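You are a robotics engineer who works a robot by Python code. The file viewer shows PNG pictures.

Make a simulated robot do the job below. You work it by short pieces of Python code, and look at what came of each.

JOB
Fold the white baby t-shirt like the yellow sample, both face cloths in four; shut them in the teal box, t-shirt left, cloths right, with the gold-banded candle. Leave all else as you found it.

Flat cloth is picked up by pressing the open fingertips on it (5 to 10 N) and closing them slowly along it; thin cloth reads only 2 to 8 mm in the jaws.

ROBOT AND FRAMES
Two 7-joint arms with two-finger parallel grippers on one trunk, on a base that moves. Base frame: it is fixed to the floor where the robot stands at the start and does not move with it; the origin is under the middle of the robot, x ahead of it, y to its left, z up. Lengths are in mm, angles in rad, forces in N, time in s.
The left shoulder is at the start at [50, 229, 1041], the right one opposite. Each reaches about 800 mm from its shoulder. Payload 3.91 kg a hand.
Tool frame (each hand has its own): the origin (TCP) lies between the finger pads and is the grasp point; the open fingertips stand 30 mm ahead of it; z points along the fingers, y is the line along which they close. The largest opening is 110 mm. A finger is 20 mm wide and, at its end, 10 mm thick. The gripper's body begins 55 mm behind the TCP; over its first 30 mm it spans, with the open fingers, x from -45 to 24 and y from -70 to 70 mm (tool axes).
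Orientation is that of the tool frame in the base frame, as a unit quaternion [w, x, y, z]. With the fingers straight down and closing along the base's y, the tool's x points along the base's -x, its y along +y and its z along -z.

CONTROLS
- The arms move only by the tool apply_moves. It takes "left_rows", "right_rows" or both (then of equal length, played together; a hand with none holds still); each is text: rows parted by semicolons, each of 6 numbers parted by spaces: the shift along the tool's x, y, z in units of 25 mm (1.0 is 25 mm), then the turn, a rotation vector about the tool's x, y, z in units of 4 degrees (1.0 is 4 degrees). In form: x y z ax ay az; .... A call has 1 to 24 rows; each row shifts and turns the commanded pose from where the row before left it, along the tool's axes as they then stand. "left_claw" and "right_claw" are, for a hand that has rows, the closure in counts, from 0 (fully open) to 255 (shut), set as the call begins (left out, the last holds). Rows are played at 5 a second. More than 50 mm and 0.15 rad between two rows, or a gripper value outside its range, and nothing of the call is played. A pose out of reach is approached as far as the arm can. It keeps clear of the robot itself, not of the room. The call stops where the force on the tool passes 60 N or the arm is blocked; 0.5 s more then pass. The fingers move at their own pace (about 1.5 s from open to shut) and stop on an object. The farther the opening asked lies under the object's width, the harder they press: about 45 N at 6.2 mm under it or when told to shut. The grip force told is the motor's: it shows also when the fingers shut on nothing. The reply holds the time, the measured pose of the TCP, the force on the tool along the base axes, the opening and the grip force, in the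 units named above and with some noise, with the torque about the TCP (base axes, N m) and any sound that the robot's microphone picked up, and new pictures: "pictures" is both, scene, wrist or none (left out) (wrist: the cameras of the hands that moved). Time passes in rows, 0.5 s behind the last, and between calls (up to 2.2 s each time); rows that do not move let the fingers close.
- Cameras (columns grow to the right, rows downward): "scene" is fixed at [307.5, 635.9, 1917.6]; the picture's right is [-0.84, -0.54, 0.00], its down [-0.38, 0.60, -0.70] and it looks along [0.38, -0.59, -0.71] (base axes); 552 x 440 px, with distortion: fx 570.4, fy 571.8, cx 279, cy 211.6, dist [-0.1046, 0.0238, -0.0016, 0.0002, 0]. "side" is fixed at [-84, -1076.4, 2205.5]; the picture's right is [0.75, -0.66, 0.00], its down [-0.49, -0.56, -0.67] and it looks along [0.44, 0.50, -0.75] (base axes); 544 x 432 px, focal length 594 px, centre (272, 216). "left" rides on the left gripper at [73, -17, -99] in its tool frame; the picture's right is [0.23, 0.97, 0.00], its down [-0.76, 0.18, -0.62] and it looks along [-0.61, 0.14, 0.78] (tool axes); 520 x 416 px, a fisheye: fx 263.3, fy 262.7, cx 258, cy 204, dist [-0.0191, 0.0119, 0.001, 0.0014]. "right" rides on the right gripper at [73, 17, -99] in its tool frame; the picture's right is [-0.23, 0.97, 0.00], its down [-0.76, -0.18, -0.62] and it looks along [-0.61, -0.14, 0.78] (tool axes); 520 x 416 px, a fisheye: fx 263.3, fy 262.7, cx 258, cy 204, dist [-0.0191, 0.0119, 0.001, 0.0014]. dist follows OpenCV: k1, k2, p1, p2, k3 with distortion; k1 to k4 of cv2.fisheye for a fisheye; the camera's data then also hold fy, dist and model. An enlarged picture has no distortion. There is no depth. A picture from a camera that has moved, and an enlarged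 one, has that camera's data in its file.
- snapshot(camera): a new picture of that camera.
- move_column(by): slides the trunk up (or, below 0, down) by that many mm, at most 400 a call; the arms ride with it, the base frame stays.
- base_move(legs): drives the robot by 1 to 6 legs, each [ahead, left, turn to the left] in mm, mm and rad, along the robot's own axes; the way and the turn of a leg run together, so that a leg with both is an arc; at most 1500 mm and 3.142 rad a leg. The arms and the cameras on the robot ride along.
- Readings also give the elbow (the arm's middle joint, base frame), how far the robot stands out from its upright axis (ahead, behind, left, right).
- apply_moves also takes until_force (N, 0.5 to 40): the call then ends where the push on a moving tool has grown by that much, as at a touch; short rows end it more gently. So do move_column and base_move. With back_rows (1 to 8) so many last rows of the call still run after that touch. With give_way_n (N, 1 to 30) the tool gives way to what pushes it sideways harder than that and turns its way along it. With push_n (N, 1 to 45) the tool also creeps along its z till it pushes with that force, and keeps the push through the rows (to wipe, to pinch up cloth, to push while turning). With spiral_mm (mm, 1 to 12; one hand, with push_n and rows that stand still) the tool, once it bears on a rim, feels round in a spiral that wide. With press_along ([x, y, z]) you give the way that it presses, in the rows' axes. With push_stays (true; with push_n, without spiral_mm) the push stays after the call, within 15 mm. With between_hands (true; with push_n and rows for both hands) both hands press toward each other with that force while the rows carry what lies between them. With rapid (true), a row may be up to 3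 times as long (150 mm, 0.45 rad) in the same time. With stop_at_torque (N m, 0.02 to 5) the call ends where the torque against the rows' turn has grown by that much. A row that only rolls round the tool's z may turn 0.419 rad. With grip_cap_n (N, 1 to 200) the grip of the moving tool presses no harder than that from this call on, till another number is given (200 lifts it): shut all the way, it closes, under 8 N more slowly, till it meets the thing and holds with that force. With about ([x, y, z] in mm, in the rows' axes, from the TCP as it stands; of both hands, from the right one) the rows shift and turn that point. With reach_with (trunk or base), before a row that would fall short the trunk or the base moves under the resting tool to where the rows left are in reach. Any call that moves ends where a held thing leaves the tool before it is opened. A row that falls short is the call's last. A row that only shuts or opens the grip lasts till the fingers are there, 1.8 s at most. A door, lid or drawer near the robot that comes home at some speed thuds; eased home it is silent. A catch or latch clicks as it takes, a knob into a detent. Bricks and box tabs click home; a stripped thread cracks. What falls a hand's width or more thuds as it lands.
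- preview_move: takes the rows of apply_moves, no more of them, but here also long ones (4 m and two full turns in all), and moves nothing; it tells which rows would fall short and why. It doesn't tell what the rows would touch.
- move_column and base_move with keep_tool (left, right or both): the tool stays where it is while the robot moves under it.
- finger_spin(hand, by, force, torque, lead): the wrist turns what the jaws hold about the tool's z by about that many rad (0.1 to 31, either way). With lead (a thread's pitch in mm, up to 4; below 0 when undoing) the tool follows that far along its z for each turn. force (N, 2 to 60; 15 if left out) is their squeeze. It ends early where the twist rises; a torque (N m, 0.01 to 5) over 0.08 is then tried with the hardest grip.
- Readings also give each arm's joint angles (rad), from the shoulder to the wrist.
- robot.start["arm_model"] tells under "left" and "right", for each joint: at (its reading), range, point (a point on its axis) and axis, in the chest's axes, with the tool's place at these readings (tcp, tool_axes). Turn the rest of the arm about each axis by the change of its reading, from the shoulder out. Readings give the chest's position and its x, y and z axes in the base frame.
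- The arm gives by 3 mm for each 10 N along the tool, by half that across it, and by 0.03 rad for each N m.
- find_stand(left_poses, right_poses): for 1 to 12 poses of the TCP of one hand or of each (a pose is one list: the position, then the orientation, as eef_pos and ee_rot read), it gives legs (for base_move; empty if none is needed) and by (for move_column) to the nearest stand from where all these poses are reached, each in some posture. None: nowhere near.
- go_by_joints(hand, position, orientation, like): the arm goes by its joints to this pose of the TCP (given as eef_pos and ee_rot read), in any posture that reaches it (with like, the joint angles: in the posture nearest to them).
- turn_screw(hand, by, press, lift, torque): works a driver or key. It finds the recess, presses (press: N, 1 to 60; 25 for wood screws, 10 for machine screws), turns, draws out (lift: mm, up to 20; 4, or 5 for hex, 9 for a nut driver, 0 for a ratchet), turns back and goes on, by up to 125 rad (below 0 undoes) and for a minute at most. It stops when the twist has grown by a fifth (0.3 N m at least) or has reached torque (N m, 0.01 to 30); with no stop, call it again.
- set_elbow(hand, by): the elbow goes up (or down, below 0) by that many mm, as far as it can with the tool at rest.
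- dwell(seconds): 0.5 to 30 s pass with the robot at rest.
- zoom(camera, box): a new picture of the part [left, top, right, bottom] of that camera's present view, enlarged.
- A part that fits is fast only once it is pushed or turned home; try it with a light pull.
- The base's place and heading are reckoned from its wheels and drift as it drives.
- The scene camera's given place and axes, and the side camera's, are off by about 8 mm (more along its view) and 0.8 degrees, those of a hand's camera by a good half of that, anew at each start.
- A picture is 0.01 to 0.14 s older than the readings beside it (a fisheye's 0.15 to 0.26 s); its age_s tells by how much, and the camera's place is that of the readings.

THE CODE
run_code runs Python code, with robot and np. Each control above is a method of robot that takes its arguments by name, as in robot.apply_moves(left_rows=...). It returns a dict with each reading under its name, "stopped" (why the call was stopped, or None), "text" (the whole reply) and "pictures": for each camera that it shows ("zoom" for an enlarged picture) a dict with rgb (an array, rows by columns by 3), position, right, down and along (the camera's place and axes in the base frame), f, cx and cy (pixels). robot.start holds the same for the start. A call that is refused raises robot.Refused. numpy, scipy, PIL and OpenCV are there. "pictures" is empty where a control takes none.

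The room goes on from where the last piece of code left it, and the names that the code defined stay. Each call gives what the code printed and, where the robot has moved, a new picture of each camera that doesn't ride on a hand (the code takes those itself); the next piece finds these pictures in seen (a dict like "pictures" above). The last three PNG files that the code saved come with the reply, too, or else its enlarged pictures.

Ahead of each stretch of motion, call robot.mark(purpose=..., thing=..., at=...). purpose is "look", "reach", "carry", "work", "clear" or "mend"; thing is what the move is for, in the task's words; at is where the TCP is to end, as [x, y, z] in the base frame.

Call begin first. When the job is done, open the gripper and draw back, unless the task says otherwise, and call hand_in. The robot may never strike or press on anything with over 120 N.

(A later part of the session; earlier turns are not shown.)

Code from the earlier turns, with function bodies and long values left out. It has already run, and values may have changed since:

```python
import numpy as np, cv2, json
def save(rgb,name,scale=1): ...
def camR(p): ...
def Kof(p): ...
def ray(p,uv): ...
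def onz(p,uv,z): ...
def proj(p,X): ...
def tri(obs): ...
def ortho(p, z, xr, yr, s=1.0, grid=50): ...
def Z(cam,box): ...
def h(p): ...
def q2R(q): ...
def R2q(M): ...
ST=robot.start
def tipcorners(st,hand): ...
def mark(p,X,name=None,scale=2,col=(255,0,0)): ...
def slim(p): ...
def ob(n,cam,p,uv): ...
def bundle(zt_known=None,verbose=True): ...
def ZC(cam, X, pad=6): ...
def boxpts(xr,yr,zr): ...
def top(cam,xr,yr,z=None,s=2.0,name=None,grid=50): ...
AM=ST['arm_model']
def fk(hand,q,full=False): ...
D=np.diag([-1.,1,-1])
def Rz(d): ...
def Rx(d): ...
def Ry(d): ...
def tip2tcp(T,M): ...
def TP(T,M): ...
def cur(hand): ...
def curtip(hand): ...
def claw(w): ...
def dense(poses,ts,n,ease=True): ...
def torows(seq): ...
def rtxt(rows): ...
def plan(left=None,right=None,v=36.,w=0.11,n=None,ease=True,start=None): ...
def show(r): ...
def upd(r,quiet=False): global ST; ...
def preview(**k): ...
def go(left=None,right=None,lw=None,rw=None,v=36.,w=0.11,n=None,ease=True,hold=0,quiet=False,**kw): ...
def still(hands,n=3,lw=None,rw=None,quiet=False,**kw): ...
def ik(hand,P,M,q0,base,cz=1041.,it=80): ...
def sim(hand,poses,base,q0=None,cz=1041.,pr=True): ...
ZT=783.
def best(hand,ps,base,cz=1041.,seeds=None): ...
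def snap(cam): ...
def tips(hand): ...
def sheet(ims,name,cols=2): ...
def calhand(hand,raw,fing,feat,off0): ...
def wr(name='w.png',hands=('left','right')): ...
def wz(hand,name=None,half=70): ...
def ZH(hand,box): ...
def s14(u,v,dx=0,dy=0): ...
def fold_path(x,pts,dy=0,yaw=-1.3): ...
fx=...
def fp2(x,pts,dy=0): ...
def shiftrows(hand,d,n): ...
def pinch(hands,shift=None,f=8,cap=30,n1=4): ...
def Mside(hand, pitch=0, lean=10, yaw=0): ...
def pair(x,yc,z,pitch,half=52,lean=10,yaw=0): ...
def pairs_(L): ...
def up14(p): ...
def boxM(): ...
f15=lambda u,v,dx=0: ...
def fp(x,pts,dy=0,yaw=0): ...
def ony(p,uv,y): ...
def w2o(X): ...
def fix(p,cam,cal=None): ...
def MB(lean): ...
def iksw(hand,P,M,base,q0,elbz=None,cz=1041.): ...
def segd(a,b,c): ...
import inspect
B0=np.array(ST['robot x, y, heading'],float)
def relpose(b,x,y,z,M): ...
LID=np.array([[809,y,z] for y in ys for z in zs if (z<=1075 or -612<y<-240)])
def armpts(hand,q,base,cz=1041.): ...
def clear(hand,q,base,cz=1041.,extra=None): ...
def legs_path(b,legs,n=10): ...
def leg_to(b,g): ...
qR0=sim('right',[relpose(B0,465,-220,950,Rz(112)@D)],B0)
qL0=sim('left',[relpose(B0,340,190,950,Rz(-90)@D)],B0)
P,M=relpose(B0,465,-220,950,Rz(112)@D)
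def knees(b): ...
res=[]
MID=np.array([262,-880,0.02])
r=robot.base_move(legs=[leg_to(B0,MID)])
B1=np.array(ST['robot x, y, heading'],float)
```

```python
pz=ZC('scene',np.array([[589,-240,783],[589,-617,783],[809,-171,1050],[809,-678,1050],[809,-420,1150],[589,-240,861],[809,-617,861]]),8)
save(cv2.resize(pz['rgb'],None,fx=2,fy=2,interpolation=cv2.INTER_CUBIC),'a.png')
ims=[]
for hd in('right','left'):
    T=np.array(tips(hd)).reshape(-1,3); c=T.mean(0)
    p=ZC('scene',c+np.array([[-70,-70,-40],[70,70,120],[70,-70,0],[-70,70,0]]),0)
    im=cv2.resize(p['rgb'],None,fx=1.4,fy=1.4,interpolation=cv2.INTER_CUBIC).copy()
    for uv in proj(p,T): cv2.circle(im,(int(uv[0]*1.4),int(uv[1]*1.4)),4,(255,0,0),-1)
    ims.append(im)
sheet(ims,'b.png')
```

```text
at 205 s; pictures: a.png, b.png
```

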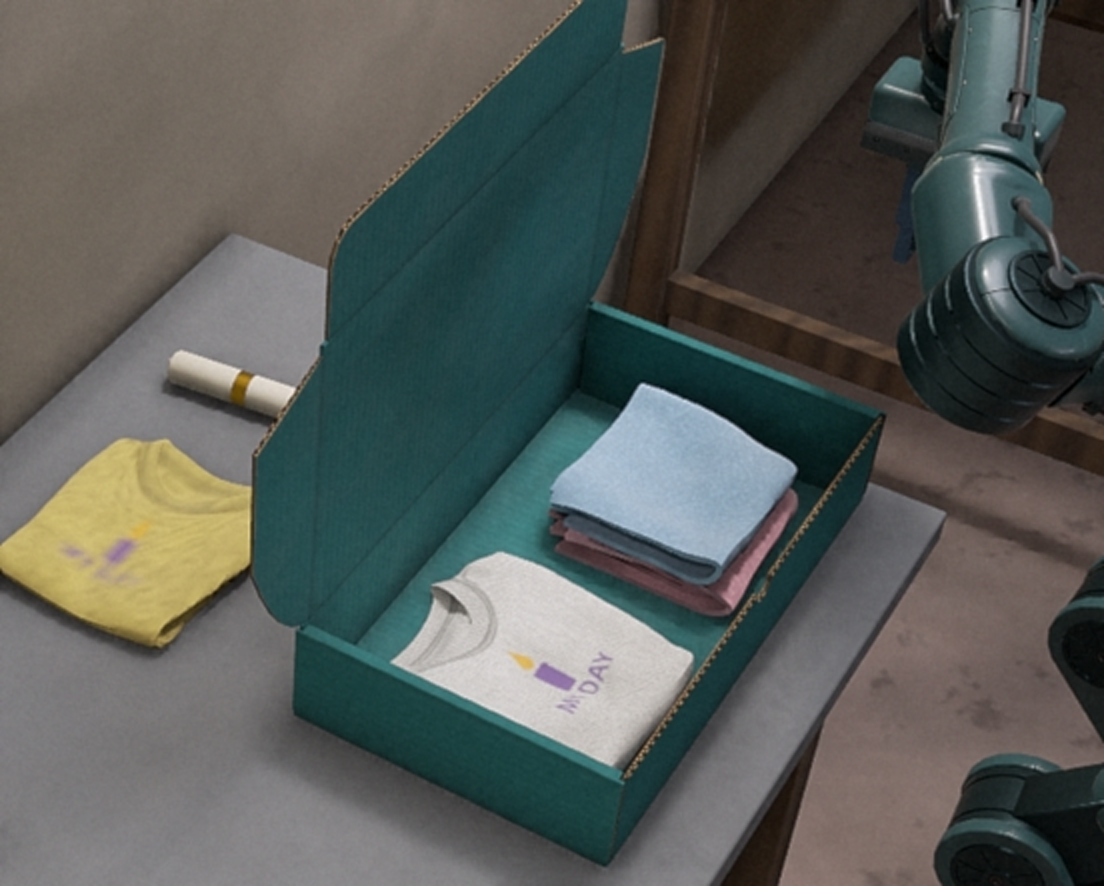

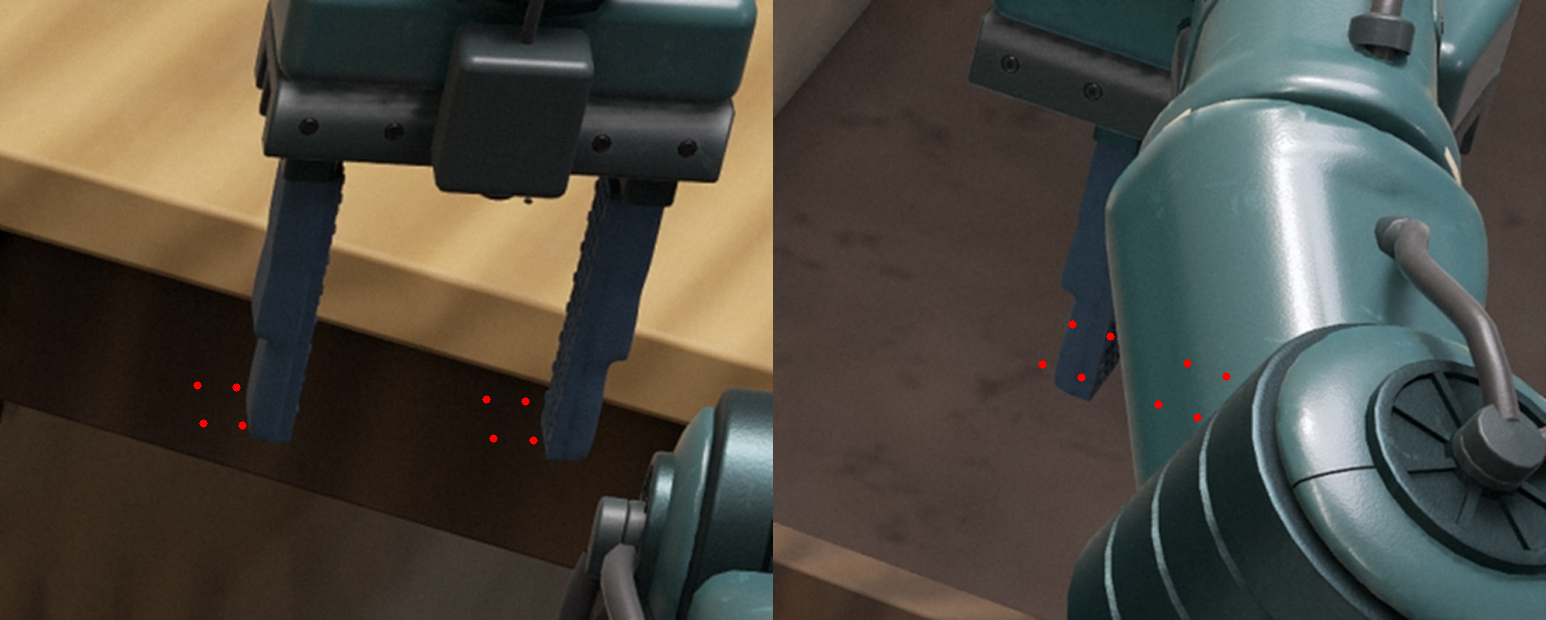

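```python
B1=np.array(ST['robot x, y, heading'],float); G=np.array([552,-984,np.radians(70)])
leg=leg_to(B1,G); pth=legs_path(B1,[leg],14)
c=np.array([clear('right',np.array(ST['right_joint angles']),b)[:2]+clear('left',np.array(ST['left_joint angles']),b)[:1]+(knees(b),) for b in pth]); print(leg,c.min(0).round())
if c.min()>35:
    r=robot.base_move(legs=[leg]); upd(r)
    ps=wr()
```

```text
[182.04225128843828, -261.6325636429574, 1.1957304763960306] [ 67.  40. 132.  43.]
t 208.3 stop=None
 l tip [ 481.  -600.4  950. ] z[ 0.  0. -1.] y[0.33 0.95 0.  ] F [0.5, -0.1, -0.2] w 20.0 g 0 elb [ 185. -614. 1121.] q [ 1.98  0.94 -1.56  2.16  1.96 -1.71 -0.32]
 r tip [ 924.  -545.4  950.2] z[-0.  0. -1.] y[ 0.12 -0.99 -0.  ] F [0.1, -0.6, -0.5] w 63.6 g 0 elb [1017. -827. 1132.] q [ 1.93  0.61 -1.74  1.35  1.85 -1.67 -1.29]
 base [551.1, -985.7, 1.24] chest [551.6, -986.0, 1041.5]
at 208 s; pictures: scene, side, w.png
```

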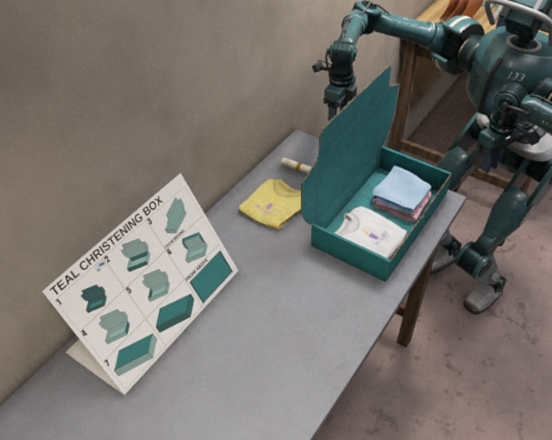

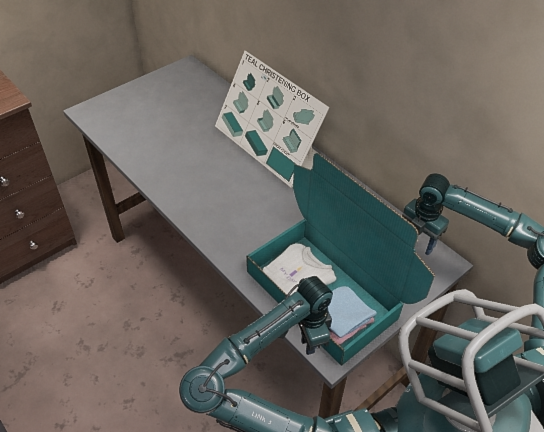

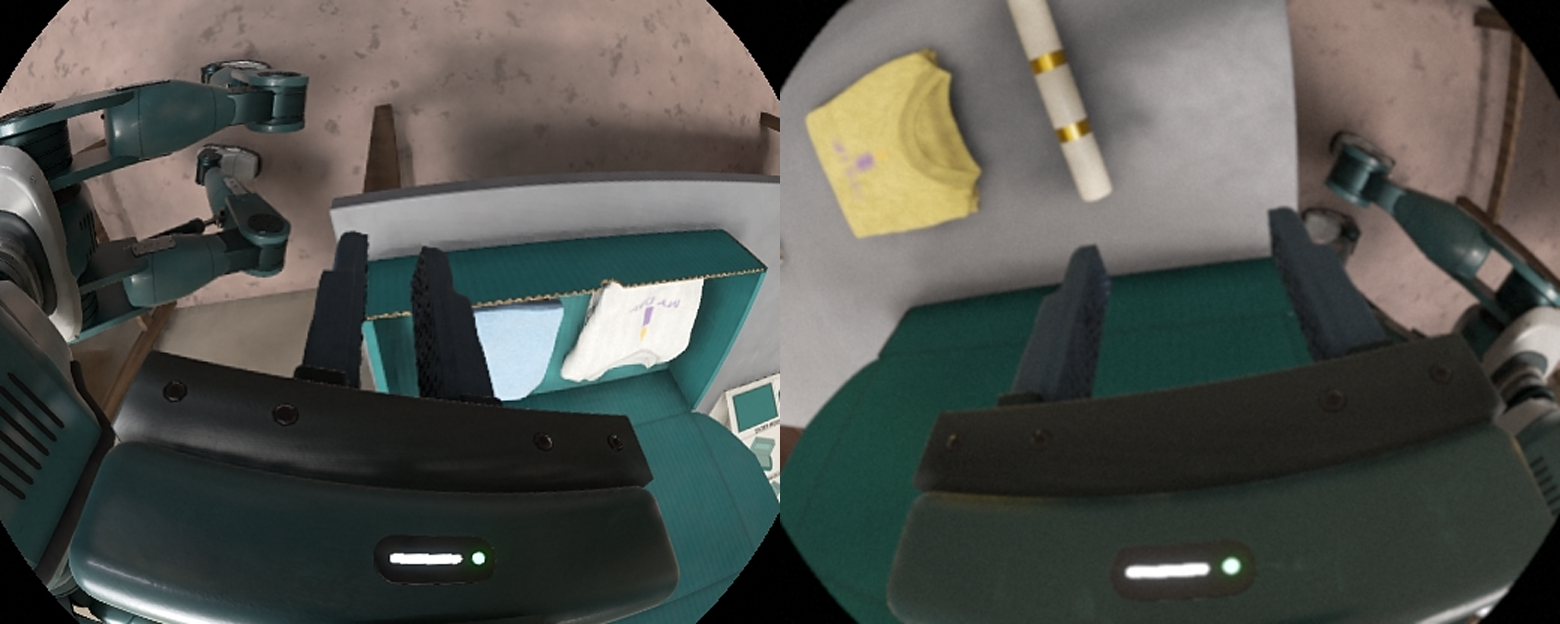

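```python
p=ps['right']
for nm,uv,z in [('near end',(1096,194),797),('band1',(1072,131),802),('band2',(1047,63),802),('top',(1028,2),797),('box back left',(909,309),ZT),('box back right',(1272,257),ZT),('table edge a',(1287,20),ZT),('table edge b',(1298,200),ZT),('sample a',(933,49),ZT+10),('sample b',(978,208),ZT+10)]:
    print(nm,np.round(onz(p,f15(*uv,dx=780),z)))
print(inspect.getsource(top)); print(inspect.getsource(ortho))
o=ortho(p,797,(860,1120),(-580,-360),3)
print(type(o),getattr(o,'shape',None))
save(o,'o.png')
```

```text
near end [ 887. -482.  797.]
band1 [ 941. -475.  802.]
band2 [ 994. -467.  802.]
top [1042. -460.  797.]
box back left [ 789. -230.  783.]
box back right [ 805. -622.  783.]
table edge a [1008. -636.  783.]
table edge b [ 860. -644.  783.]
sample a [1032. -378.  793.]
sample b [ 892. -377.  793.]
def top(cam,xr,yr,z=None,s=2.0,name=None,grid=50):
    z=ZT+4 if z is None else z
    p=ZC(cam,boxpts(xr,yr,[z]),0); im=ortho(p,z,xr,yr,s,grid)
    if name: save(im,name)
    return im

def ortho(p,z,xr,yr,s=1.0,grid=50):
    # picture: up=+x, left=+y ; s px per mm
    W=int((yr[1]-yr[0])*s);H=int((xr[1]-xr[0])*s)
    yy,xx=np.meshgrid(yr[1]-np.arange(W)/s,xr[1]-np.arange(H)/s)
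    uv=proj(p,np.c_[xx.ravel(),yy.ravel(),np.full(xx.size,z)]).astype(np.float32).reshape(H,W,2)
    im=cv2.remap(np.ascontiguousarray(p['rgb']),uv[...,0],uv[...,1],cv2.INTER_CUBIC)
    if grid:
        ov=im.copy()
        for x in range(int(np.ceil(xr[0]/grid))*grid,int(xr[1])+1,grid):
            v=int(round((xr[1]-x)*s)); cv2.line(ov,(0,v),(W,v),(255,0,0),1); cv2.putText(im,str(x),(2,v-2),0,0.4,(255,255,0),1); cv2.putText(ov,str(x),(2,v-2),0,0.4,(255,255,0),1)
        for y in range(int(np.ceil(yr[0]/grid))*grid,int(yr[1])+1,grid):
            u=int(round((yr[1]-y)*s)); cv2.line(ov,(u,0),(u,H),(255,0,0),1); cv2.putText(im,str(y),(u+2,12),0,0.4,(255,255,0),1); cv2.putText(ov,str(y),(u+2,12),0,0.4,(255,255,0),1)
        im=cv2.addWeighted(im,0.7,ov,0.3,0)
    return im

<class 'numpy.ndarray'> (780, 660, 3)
at 208 s; pictures: o.png
```

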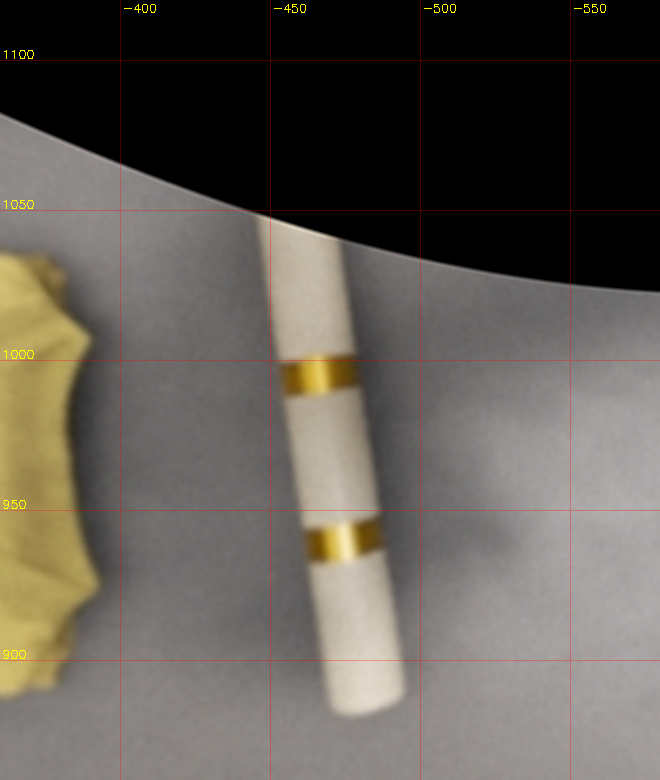

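```python
Mg=Rz(188.3)@D
Rr=[TP(np.array([960,-478,870.]),Mg),TP(np.array([965,-470.5,825.]),Mg),TP(np.array([965,-470.5,ZT+6.]),Mg)]
B2=np.array(ST['robot x, y, heading'],float); q=sim('right',Rr,B2); print([np.round(v) for v in clear('right',q,B2)])
if 'every row' in preview(right=Rr):
    robot.mark(purpose='reach',thing='gold-banded candle',at=[965,-470.5,ZT+36])
    r=go(right=Rr,rw=56,v=26.)
    ps=wr(hands=('right',))
```

```text
r [ 960. -478.  870.] err 0/0 0.00 margin 0.44(j5) elb [ 982. -778. 1088.] wr [ 960. -478. 1090.] [ 1.75  0.43 -1.78  0.91  1.78 -1.56 -1.58]
r [ 965. -470.  825.] err 0/0 0.00 margin 0.52(j5) elb [ 976. -770. 1065.] wr [ 965. -470. 1045.] [ 1.67  0.4  -1.8   0.85  1.76 -1.49 -1.61]
r [ 965. -470.  789.] err 0/0 0.00 margin 0.58(j5) elb [ 976. -768. 1048.] wr [ 965. -470. 1009.] [ 1.61  0.4  -1.81  0.85  1.75 -1.43 -1.61]
[np.float64(101.0), np.float64(53.0), array([ 976., -768., 1048.]), array([ 965., -471.,  789.])]
6 rows: every row is in reach
t 210.4 stop=None
 l tip [ 481.3 -600.4  950.1] z[ 0.  0. -1.] y[0.33 0.95 0.  ] F [0.3, -0.3, 0.0] w 20.0 g 0 elb [ 185. -614. 1121.] q [ 1.97  0.94 -1.56  2.16  1.96 -1.71 -0.32]
 r tip [ 965.3 -470.7  788.1] z[-0.  0. -1.] y[ 0.14 -0.99 -0.  ] F [0.3, -0.4, -0.3] w 56.0 g 0 elb [ 977. -768. 1044.] q [ 1.6   0.4  -1.78  0.87  1.72 -1.43 -1.59]
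 base [551.3, -985.7, 1.241] chest [551.9, -986.0, 1041.7]
 right joints allow a turn about the tool's z of: [4.538, -1.396]
at 210 s; pictures: scene, side, w.png
```

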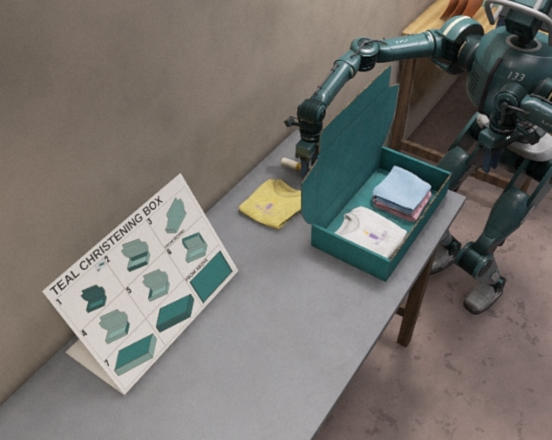

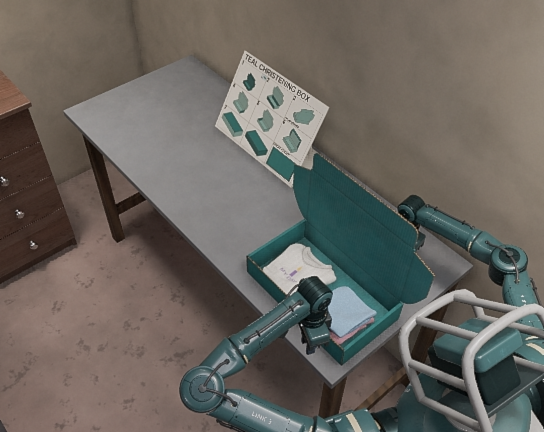

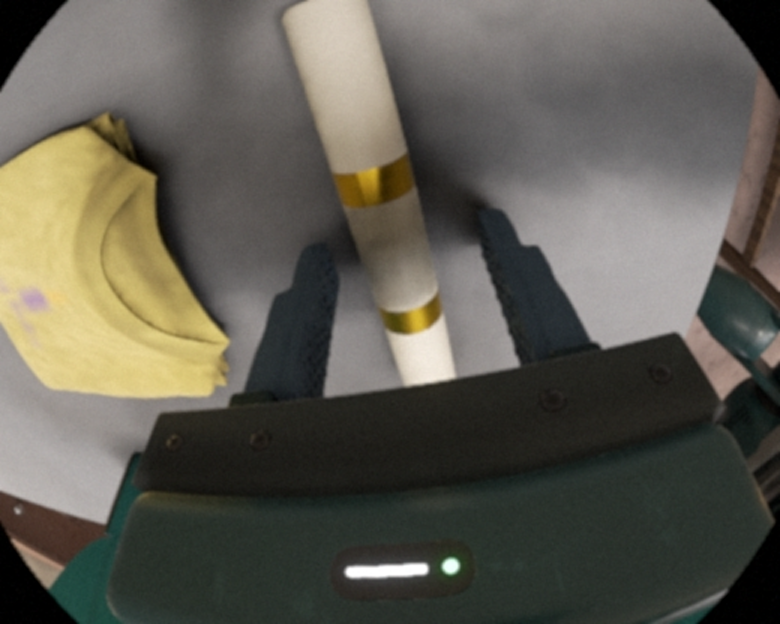

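```python
LID[:,0]=798-(LID[:,1]+425)*np.tan(np.radians(2.3))
def cand(hand,q,base):
    p,m=fk(hand,q); Rb=Rz(np.degrees(base[2])); P=Rb@p+np.array([base[0],base[1],1041.]); M=Rb@m
    return [(P+M@np.array([s,0,22.]),14) for s in(-86,-43,43,86)]
Rr=[TP(np.array([965,-472,830.]),Mg),TP(np.array([950,-500,900.]),Rz(165)@D),TP(np.array([930,-545,945.]),Rz(125)@D)]
q=np.array(ST['right_joint angles'])
for w_ in Rr:
    q,e,er,pts=ik('right',*w_,q,B2,1041.); print(np.round(clear('right',q,B2,extra=cand('right',q,B2))[:2]))
MID2=np.array([255,-870,0.035]); leg=leg_to(B2,MID2)
print(np.array([clear('right',q,b,extra=cand('right',q,b))[:2]+(knees(b),) for b in legs_path(B2,[leg],12)]).round().T)
preview(right=Rr)
robot.mark(purpose='carry',thing='gold-banded candle',at=[690,-435,830])
r=robot.apply_moves(right_rows='0 0 0 0 0 0',right_claw=255,grip_cap_n=20); upd(r)
```

```text
[69. 53.]
[53. 62.]
[59. 42.]
[[ 70.  76.  81.  95. 118. 137. 157. 182. 211. 242. 273. 306.]
 [ 56.  76.  92.  91.  94. 103. 117. 136. 159. 187. 220. 256.]
 [ 72.  73.  74.  75.  76.  78.  79.  77.  72.  66.  60.  54.]]
12 rows: every row is in reach
t 212.5 stop=None
 l tip [ 481.3 -600.4  950. ] z[ 0.  0. -1.] y[0.33 0.95 0.  ] F [0.3, -0.2, 0.0] w 20.0 g 0 elb [ 185. -614. 1121.] q [ 1.97  0.94 -1.56  2.16  1.96 -1.71 -0.32]
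 r tip [ 965.4 -470.6  788.2] z[-0.  0. -1.] y[ 0.15 -0.99 -0.  ] F [0.2, -0.4, -0.2] w 24.4 g 17 elb [ 977. -768. 1044.] q [ 1.6   0.4  -1.78  0.87  1.72 -1.43 -1.59]
 base [551.3, -985.7, 1.241] chest [551.9, -985.9, 1041.6]
 right joints allow a turn about the tool's z of: [4.538, -1.396]
at 213 s; pictures: scene, side
```

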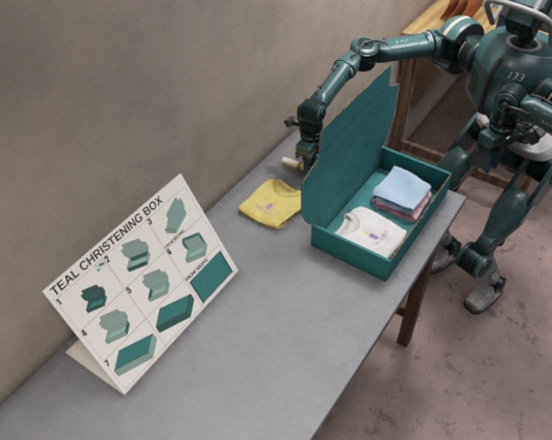

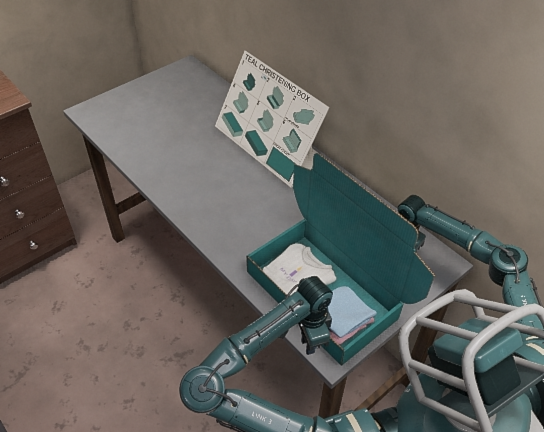

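```python
r=go(right=Rr,v=30.)
if not r['stopped'] and 20<ST['right_gripper_width']<28:
    q=np.array(ST['right_joint angles']); B2=np.array(ST['robot x, y, heading'],float); leg=leg_to(B2,MID2)
    c=np.array([clear('right',q,b,extra=cand('right',q,b))[:2]+(knees(b),) for b in legs_path(B2,[leg],12)]); print(c.min(0))
    if c.min()>35:
        r=robot.base_move(legs=[leg]); upd(r)
ps=wr()
```

```text
t 215.3 stop=None
 l tip [ 481.3 -600.3  950. ] z[ 0.  0. -1.] y[0.33 0.95 0.  ] F [0.8, -0.4, -0.3] w 20.0 g 0 elb [ 185. -614. 1121.] q [ 1.97  0.94 -1.56  2.16  1.96 -1.71 -0.32]
 r tip [ 928.9 -543.9  945.6] z[ 0.   -0.01 -1.  ] y[-0.82 -0.57  0.  ] F [0.1, -0.4, -1.1] w 24.4 g 17 elb [1016. -827. 1135.] q [ 1.94  0.6  -1.78  1.33  1.87 -1.65 -0.22]
 base [551.3, -985.7, 1.241] chest [552.0, -985.8, 1042.6]
 right joints allow a turn about the tool's z of: [3.491, -2.793]
[63.02072392 58.31168735 54.45137731]
t 218.7 stop=None
 l tip [ 594.6 -677.8  949.8] z[ 0.  0. -1.] y[1.   0.01 0.  ] F [0.3, -0.2, -0.5] w 20.0 g 0 elb [ 482. -403. 1121.] q [ 1.97  0.94 -1.56  2.16  1.96 -1.71 -0.32]
 r tip [  801.8 -1074.4   945.2] z[-0.01 -0.   -1.  ] y[-0.81  0.58  0.  ] F [-0.2, -0.2, -1.2] w 24.4 g 17 elb [  560. -1257.  1135.] q [ 1.94  0.6  -1.79  1.33  1.87 -1.65 -0.22]
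 base [254.4, -870.7, 0.012] chest [254.8, -872.8, 1042.5]
 cut short: leg 1
at 219 s; pictures: scene, side, w.png
```

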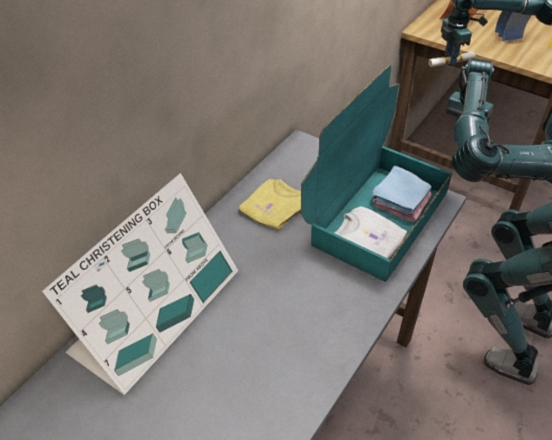

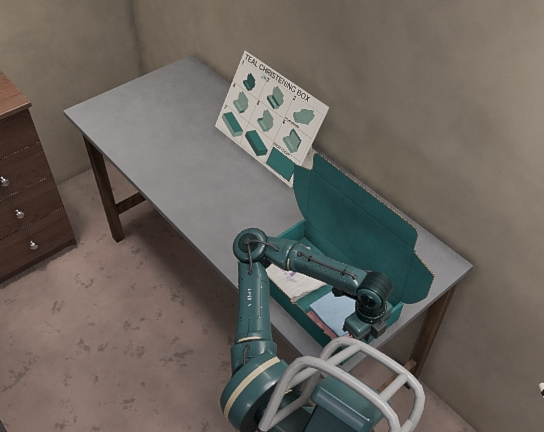

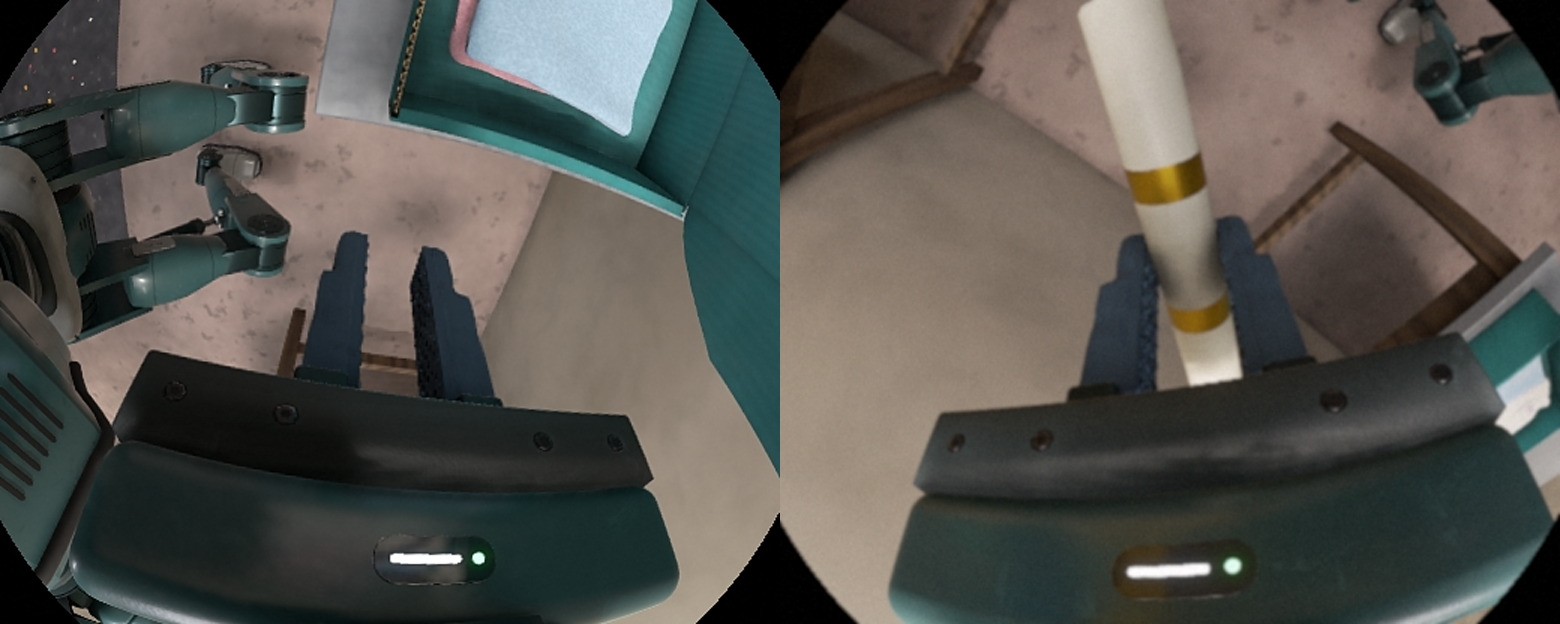

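```python
print(ST['text']); print(ST.keys())
p=ps['left']
for nm,uv,z in [('front right rim',(391,116),861),('back right rim',(684,218),861),('table corner',(316,113),ZT),('table front edge',(329,5),ZT),('front rim',(420,3),861)]:
    print(nm,np.round(onz(p,f15(*uv),z)))
print(leg)
```

```text
t: 218.7
left_eef_pos: [594.9, -677.5, 980.2]
left_ee_rot: [0.0, 0.703, 0.711, 0.001]
left_wrist_force: [0.3, -0.2, -0.5]
left_ft_torque: [0.02, 0.04, 0.0]
left_gripper_width: 20.0
left_finger_force: 0.0
left_joint angles: [1.974, 0.935, -1.56, 2.164, 1.958, -1.71, -0.316]
left_elbow: [482.0, -403.1, 1121.0]
right_eef_pos: [795.5, -1074.1, 972.4]
right_ee_rot: [-0.003, -0.457, 0.889, 0.0]
right_wrist_force: [-0.2, -0.2, -1.2]
right_ft_torque: [0.05, -0.03, 0.0]
right_gripper_width: 24.4
right_finger_force: 16.8
right_joint angles: [1.943, 0.602, -1.787, 1.333, 1.868, -1.649, -0.225]
right_elbow: [560.0, -1256.9, 1135.0]
trunk travel left (down, up): [-262.0, 241.0]
robot x, y, heading: [254.4, -870.7, 0.012]
stands out: [600.0, 300.0, 520.0, 460.0]
chest position: [254.8, -872.8, 1042.5]
chest axes: [[0.9999, 0.0139, -0.0003], [-0.0139, 0.9999, 0.0], [0.0003, 0.0, 1.0]]
cut short: leg 1
dict_keys(['stopped', 'text', 't', 'left_eef_pos', 'left_ee_rot', 'left_wrist_force', 'left_ft_torque', 'left_gripper_width', 'left_finger_force', 'left_joint angles', 'left_elbow', 'right_eef_pos', 'right_ee_rot', 'right_wrist_force', 'right_ft_torque', 'right_gripper_width', 'right_finger_force', 'right_joint angles', 'right_elbow', 'trunk travel left (down, up)', 'robot x, y, heading', 'stands out', 'chest position', 'chest axes', 'cut short', 'pictures'])
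front right rim [ 587. -639.  861.]
back right rim [ 811. -636.  861.]
table corner [ 536. -662.  783.]
table front edge [ 529. -578.  783.]
front rim [ 586. -573.  861.]
[-179.80466260863562, 286.46088428244116, -1.2060000000000002]
at 219 s; pictures: none, as the robot has not moved
```

```python
LID[:,0]=810; LID[:,1]-=12
B3=np.array(ST['robot x, y, heading'],float)
Rr=[relpose(B3,405,-35,935,Rz(-3)@D)]
q=sim('right',Rr,B3)
F0=np.array([255,-442,0.012]); leg=leg_to(B3,F0)
c=np.array([clear('right',q,b,extra=cand('right',q,b))[:2]+(knees(b),) for b in legs_path(B3,[leg],12)]); print(leg,c.min(0))
if 'every row' in preview(right=Rr) and c.min()>35:
    robot.mark(purpose='carry',thing='gold-banded candle',at=[700,-450,835])
    r=go(right=Rr,v=40.)
    if not r['stopped']:
        r=robot.base_move(legs=[leg]); upd(r)
    ps=wr()
```

```text
r [ 660. -901.  935.] err 0/0 0.00 margin 0.55(j5) elb [  570. -1187.  1181.] wr [ 660. -901. 1155.] [ 2.08  0.36 -1.8   1.76  2.03 -1.45  1.37]
[5.744233335807342, 428.6619341431938, 0.0] [ 49.78334047 364.68282296  44.55805882]
10 rows: every row is in reach
t 221.1 stop=None
 l tip [ 594.4 -677.7  949.9] z[ 0.  0. -1.] y[1.   0.01 0.  ] F [0.3, -0.4, -0.8] w 20.0 g 0 elb [ 482. -403. 1121.] q [ 1.97  0.94 -1.56  2.16  1.96 -1.71 -0.32]
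 r tip [ 658.9 -900.5  935.3] z[-0.  0. -1.] y[ 0.04  1.   -0.  ] F [-0.2, -0.4, -0.9] w 24.4 g 17 elb [  571. -1188.  1181.] q [ 2.07  0.36 -1.8   1.78  2.03 -1.45  1.39]
 base [254.2, -870.6, 0.012] chest [254.5, -872.6, 1042.5]
 right joints allow a turn about the tool's z of: [2.094, -4.538]
t 225.2 stop=None
 l tip [ 594.  -253.1  949.8] z[ 0. -0. -1.] y[1.   0.01 0.  ] F [0.7, -0.1, -0.1] w 20.0 g 0 elb [ 481.   21. 1121.] q [ 1.97  0.94 -1.56  2.16  1.96 -1.71 -0.32]
 r tip [ 659.4 -476.2  935.2] z[-0.  0. -1.] y[ 0.04  1.   -0.  ] F [-0.3, 0.0, -1.1] w 24.4 g 17 elb [ 572. -764. 1181.] q [ 2.07  0.36 -1.8   1.78  2.02 -1.44  1.39]
 base [255.8, -450.4, 0.011] chest [254.4, -448.7, 1042.4]
at 225 s; pictures: scene, side, w.png
```

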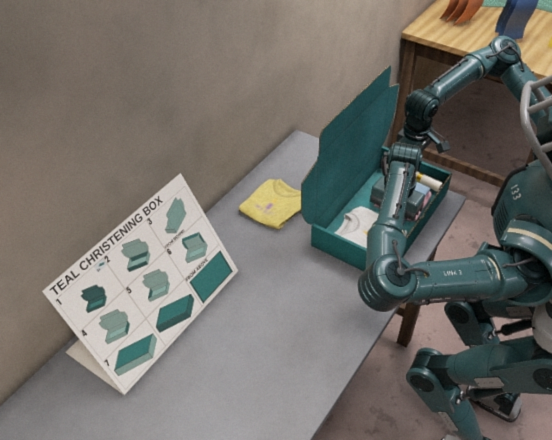

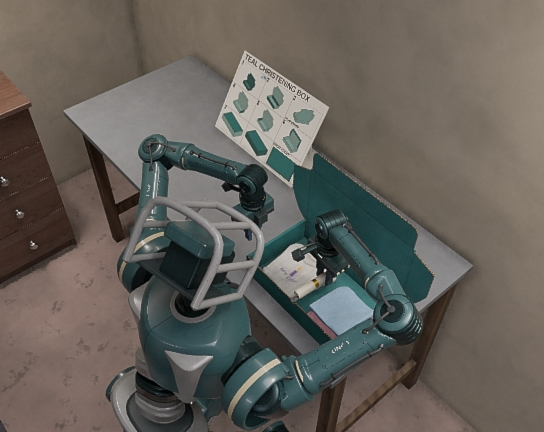

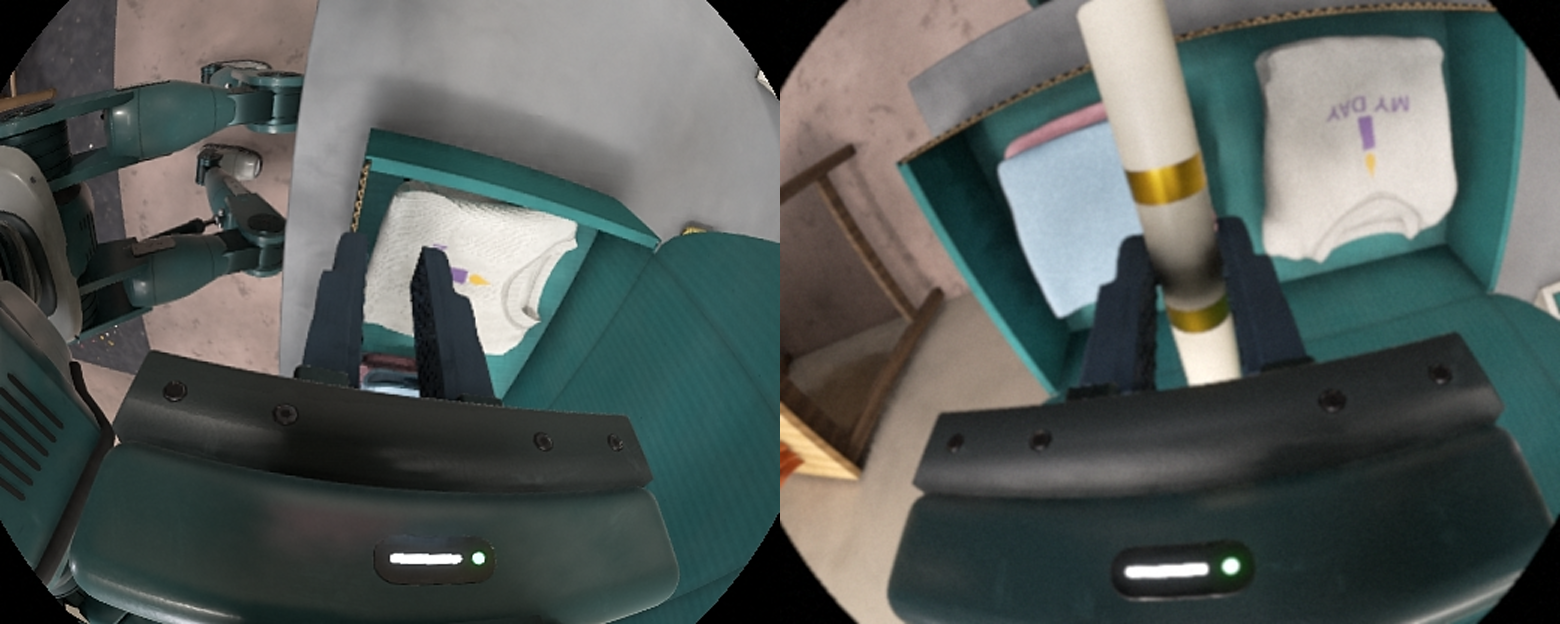

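```python
pl,pr=ps['left'],ps['right']
for nm,uv,z in [('FL outer rim',(368,159),861),('FL inner rim',(368,170),861),('BL outer rim',(661,243),861),('BL inner',(654,251),861),('FL bottom',(371,128),ZT)]:
    print('L',nm,np.round(onz(pl,f15(*uv),z)))
for nm,uv,z in [('FR outer rim',(897,163),861),('front rim',(1000,106),861),('front rim',(1300,16),861),('front rim',(1480,5),861),('BL outer rim',(1494,293),861),('BL inner',(1486,292),861),('right rim near back',(1056,394),861),('BL floor',(1446,244),787),('back floor',(1270,281),787)]:
    print('R',nm,np.round(onz(pr,f15(*uv,dx=780),z)))
print(tri([(pl,f15(661,243)),(pr,f15(1494,293,dx=780))]))
sheet([ortho(pr,808,(570,830),(-660,-230),2),ortho(pl,808,(570,830),(-560,-210),2)],'o.png')
pp=fx(np.array([[589,-260,790],[589,-617,790],[809,-260,861],[809,-617,861]]),cams=('side','scene'))
```

```text
L FL outer rim [ 579. -243.  861.]
L FL inner rim [ 581. -249.  861.]
L BL outer rim [ 801. -237.  861.]
L BL inner [ 799. -246.  861.]
L FL bottom [ 578. -241.  783.]
R FR outer rim [ 591. -635.  861.]
R front rim [ 590. -554.  861.]
R front rim [ 587. -395.  861.]
R front rim [ 582. -278.  861.]
R BL outer rim [ 806. -236.  861.]
R BL inner [ 802. -247.  861.]
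R right rim near back [ 810. -623.  861.]
R BL floor [ 800. -244.  787.]
R back floor [ 798. -428.  787.]
(array([ 802.79141976, -237.62682793,  861.61392117]), [1.7, 1.7])
at 225 s; pictures: o.png, z.png
```

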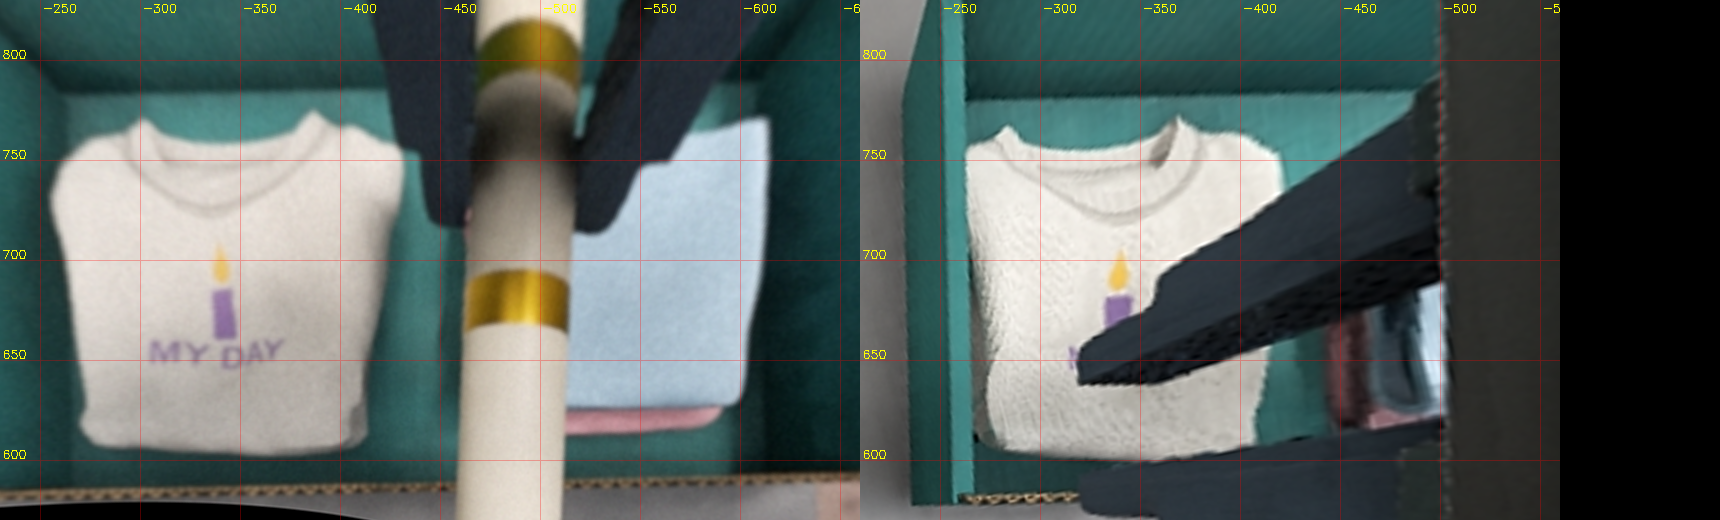

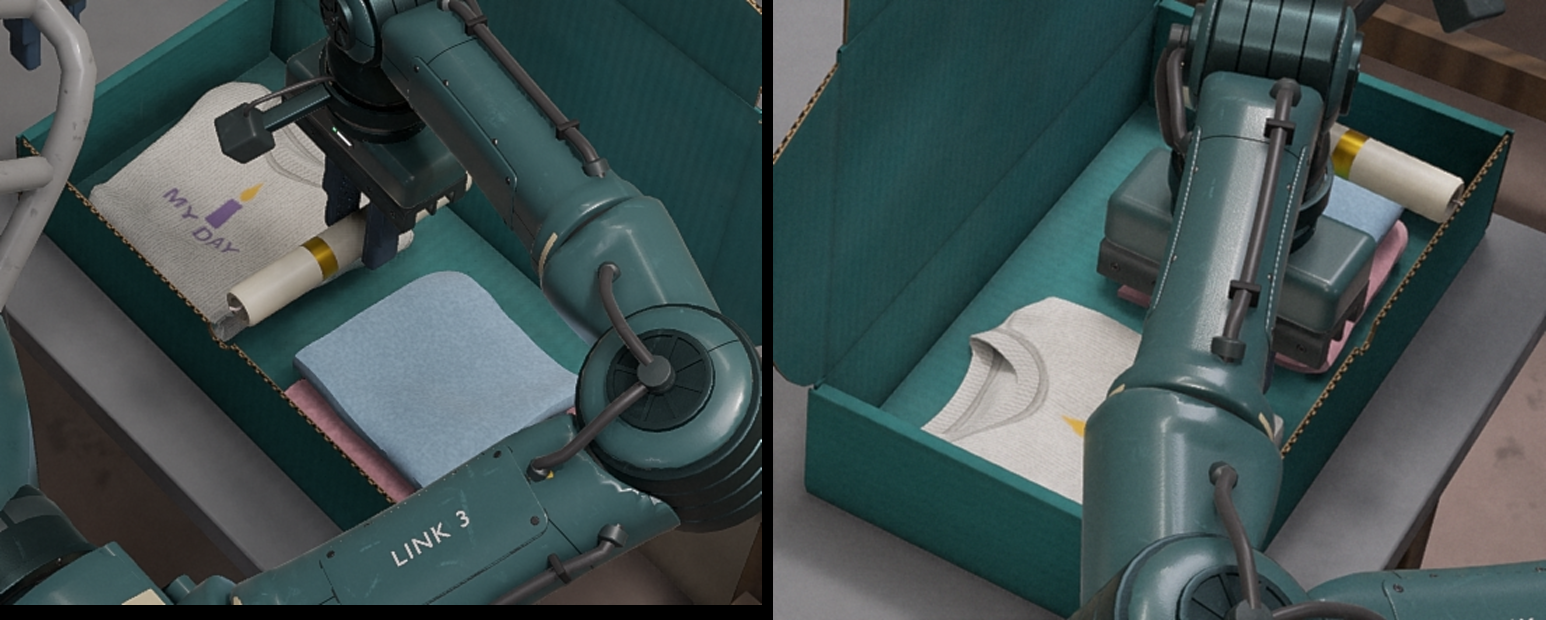

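```python
Mc=Rz(-6)@D
Rr=[TP(np.array([697,-445,880.]),Mc),TP(np.array([704,-441,845.]),Mc),TP(np.array([704,-441,815.]),Mc)]
if 'every row' in preview(right=Rr):
    robot.mark(purpose='carry',thing='gold-banded candle',at=[704,-441,823])
    r=go(right=Rr,v=24.)
    if not r['stopped']:
        r=go(right=[TP(np.array([704,-441,790.]),Mc)],v=5.,ease=False,until_force=3.)
    ps=wr(); pp=fx(np.array([[600,-350,790],[600,-530,790],[800,-350,861],[800,-530,861]]),cams=('side','scene'))
```

```text
4 rows: every row is in reach
t 226.8 stop=None
 l tip [ 594.1 -254.3  950.1] z[ 0.  0. -1.] y[1.   0.01 0.  ] F [0.3, -0.6, -0.5] w 20.0 g 0 elb [ 481.   21. 1121.] q [ 1.97  0.94 -1.56  2.17  1.96 -1.71 -0.32]
 r tip [ 704.3 -441.7  815.1] z[-0.01  0.   -1.  ] y[ 0.1   0.99 -0.  ] F [-0.5, -0.4, -1.2] w 24.4 g 17 elb [ 607. -715. 1118.] q [ 1.84  0.19 -1.94  1.58  1.85 -1.26  1.42]
 base [255.8, -450.8, 0.011] chest [254.4, -449.5, 1042.8]
 right joints allow a turn about the tool's z of: [1.92, -4.363]
t 228.8 stop=stopped in row 6 (right hand): the force on the tool changed by as much as was asked; the commanded pose now lies on the row's line, as far along as the tool got
 l tip [ 594.1 -254.3  950.1] z[ 0.  0. -1.] y[1.   0.01 0.  ] F [0.3, -0.6, -0.5] w 20.0 g 0 elb [ 481.   21. 1121.] q [ 1.97  0.94 -1.56  2.17  1.96 -1.71 -0.32]
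 r tip [ 703.4 -441.8  791.7] z[ 0.01 -0.   -1.  ] y[0.1  0.99 0.  ] F [-0.5, -0.4, -0.1] w 24.4 g 16 elb [ 610. -712. 1106.] q [ 1.8   0.19 -1.96  1.59  1.8  -1.22  1.44]
 base [255.8, -450.7, 0.011] chest [254.4, -449.4, 1042.8]
 right joints allow a turn about the tool's z of: [1.571, -4.363] | stopped in row 6 (right hand): the force on the tool changed by as much as was asked; the commanded pose now lies on the row's line, as far along as the tool got
at 229 s; pictures: scene, side, w.png, z.png
```

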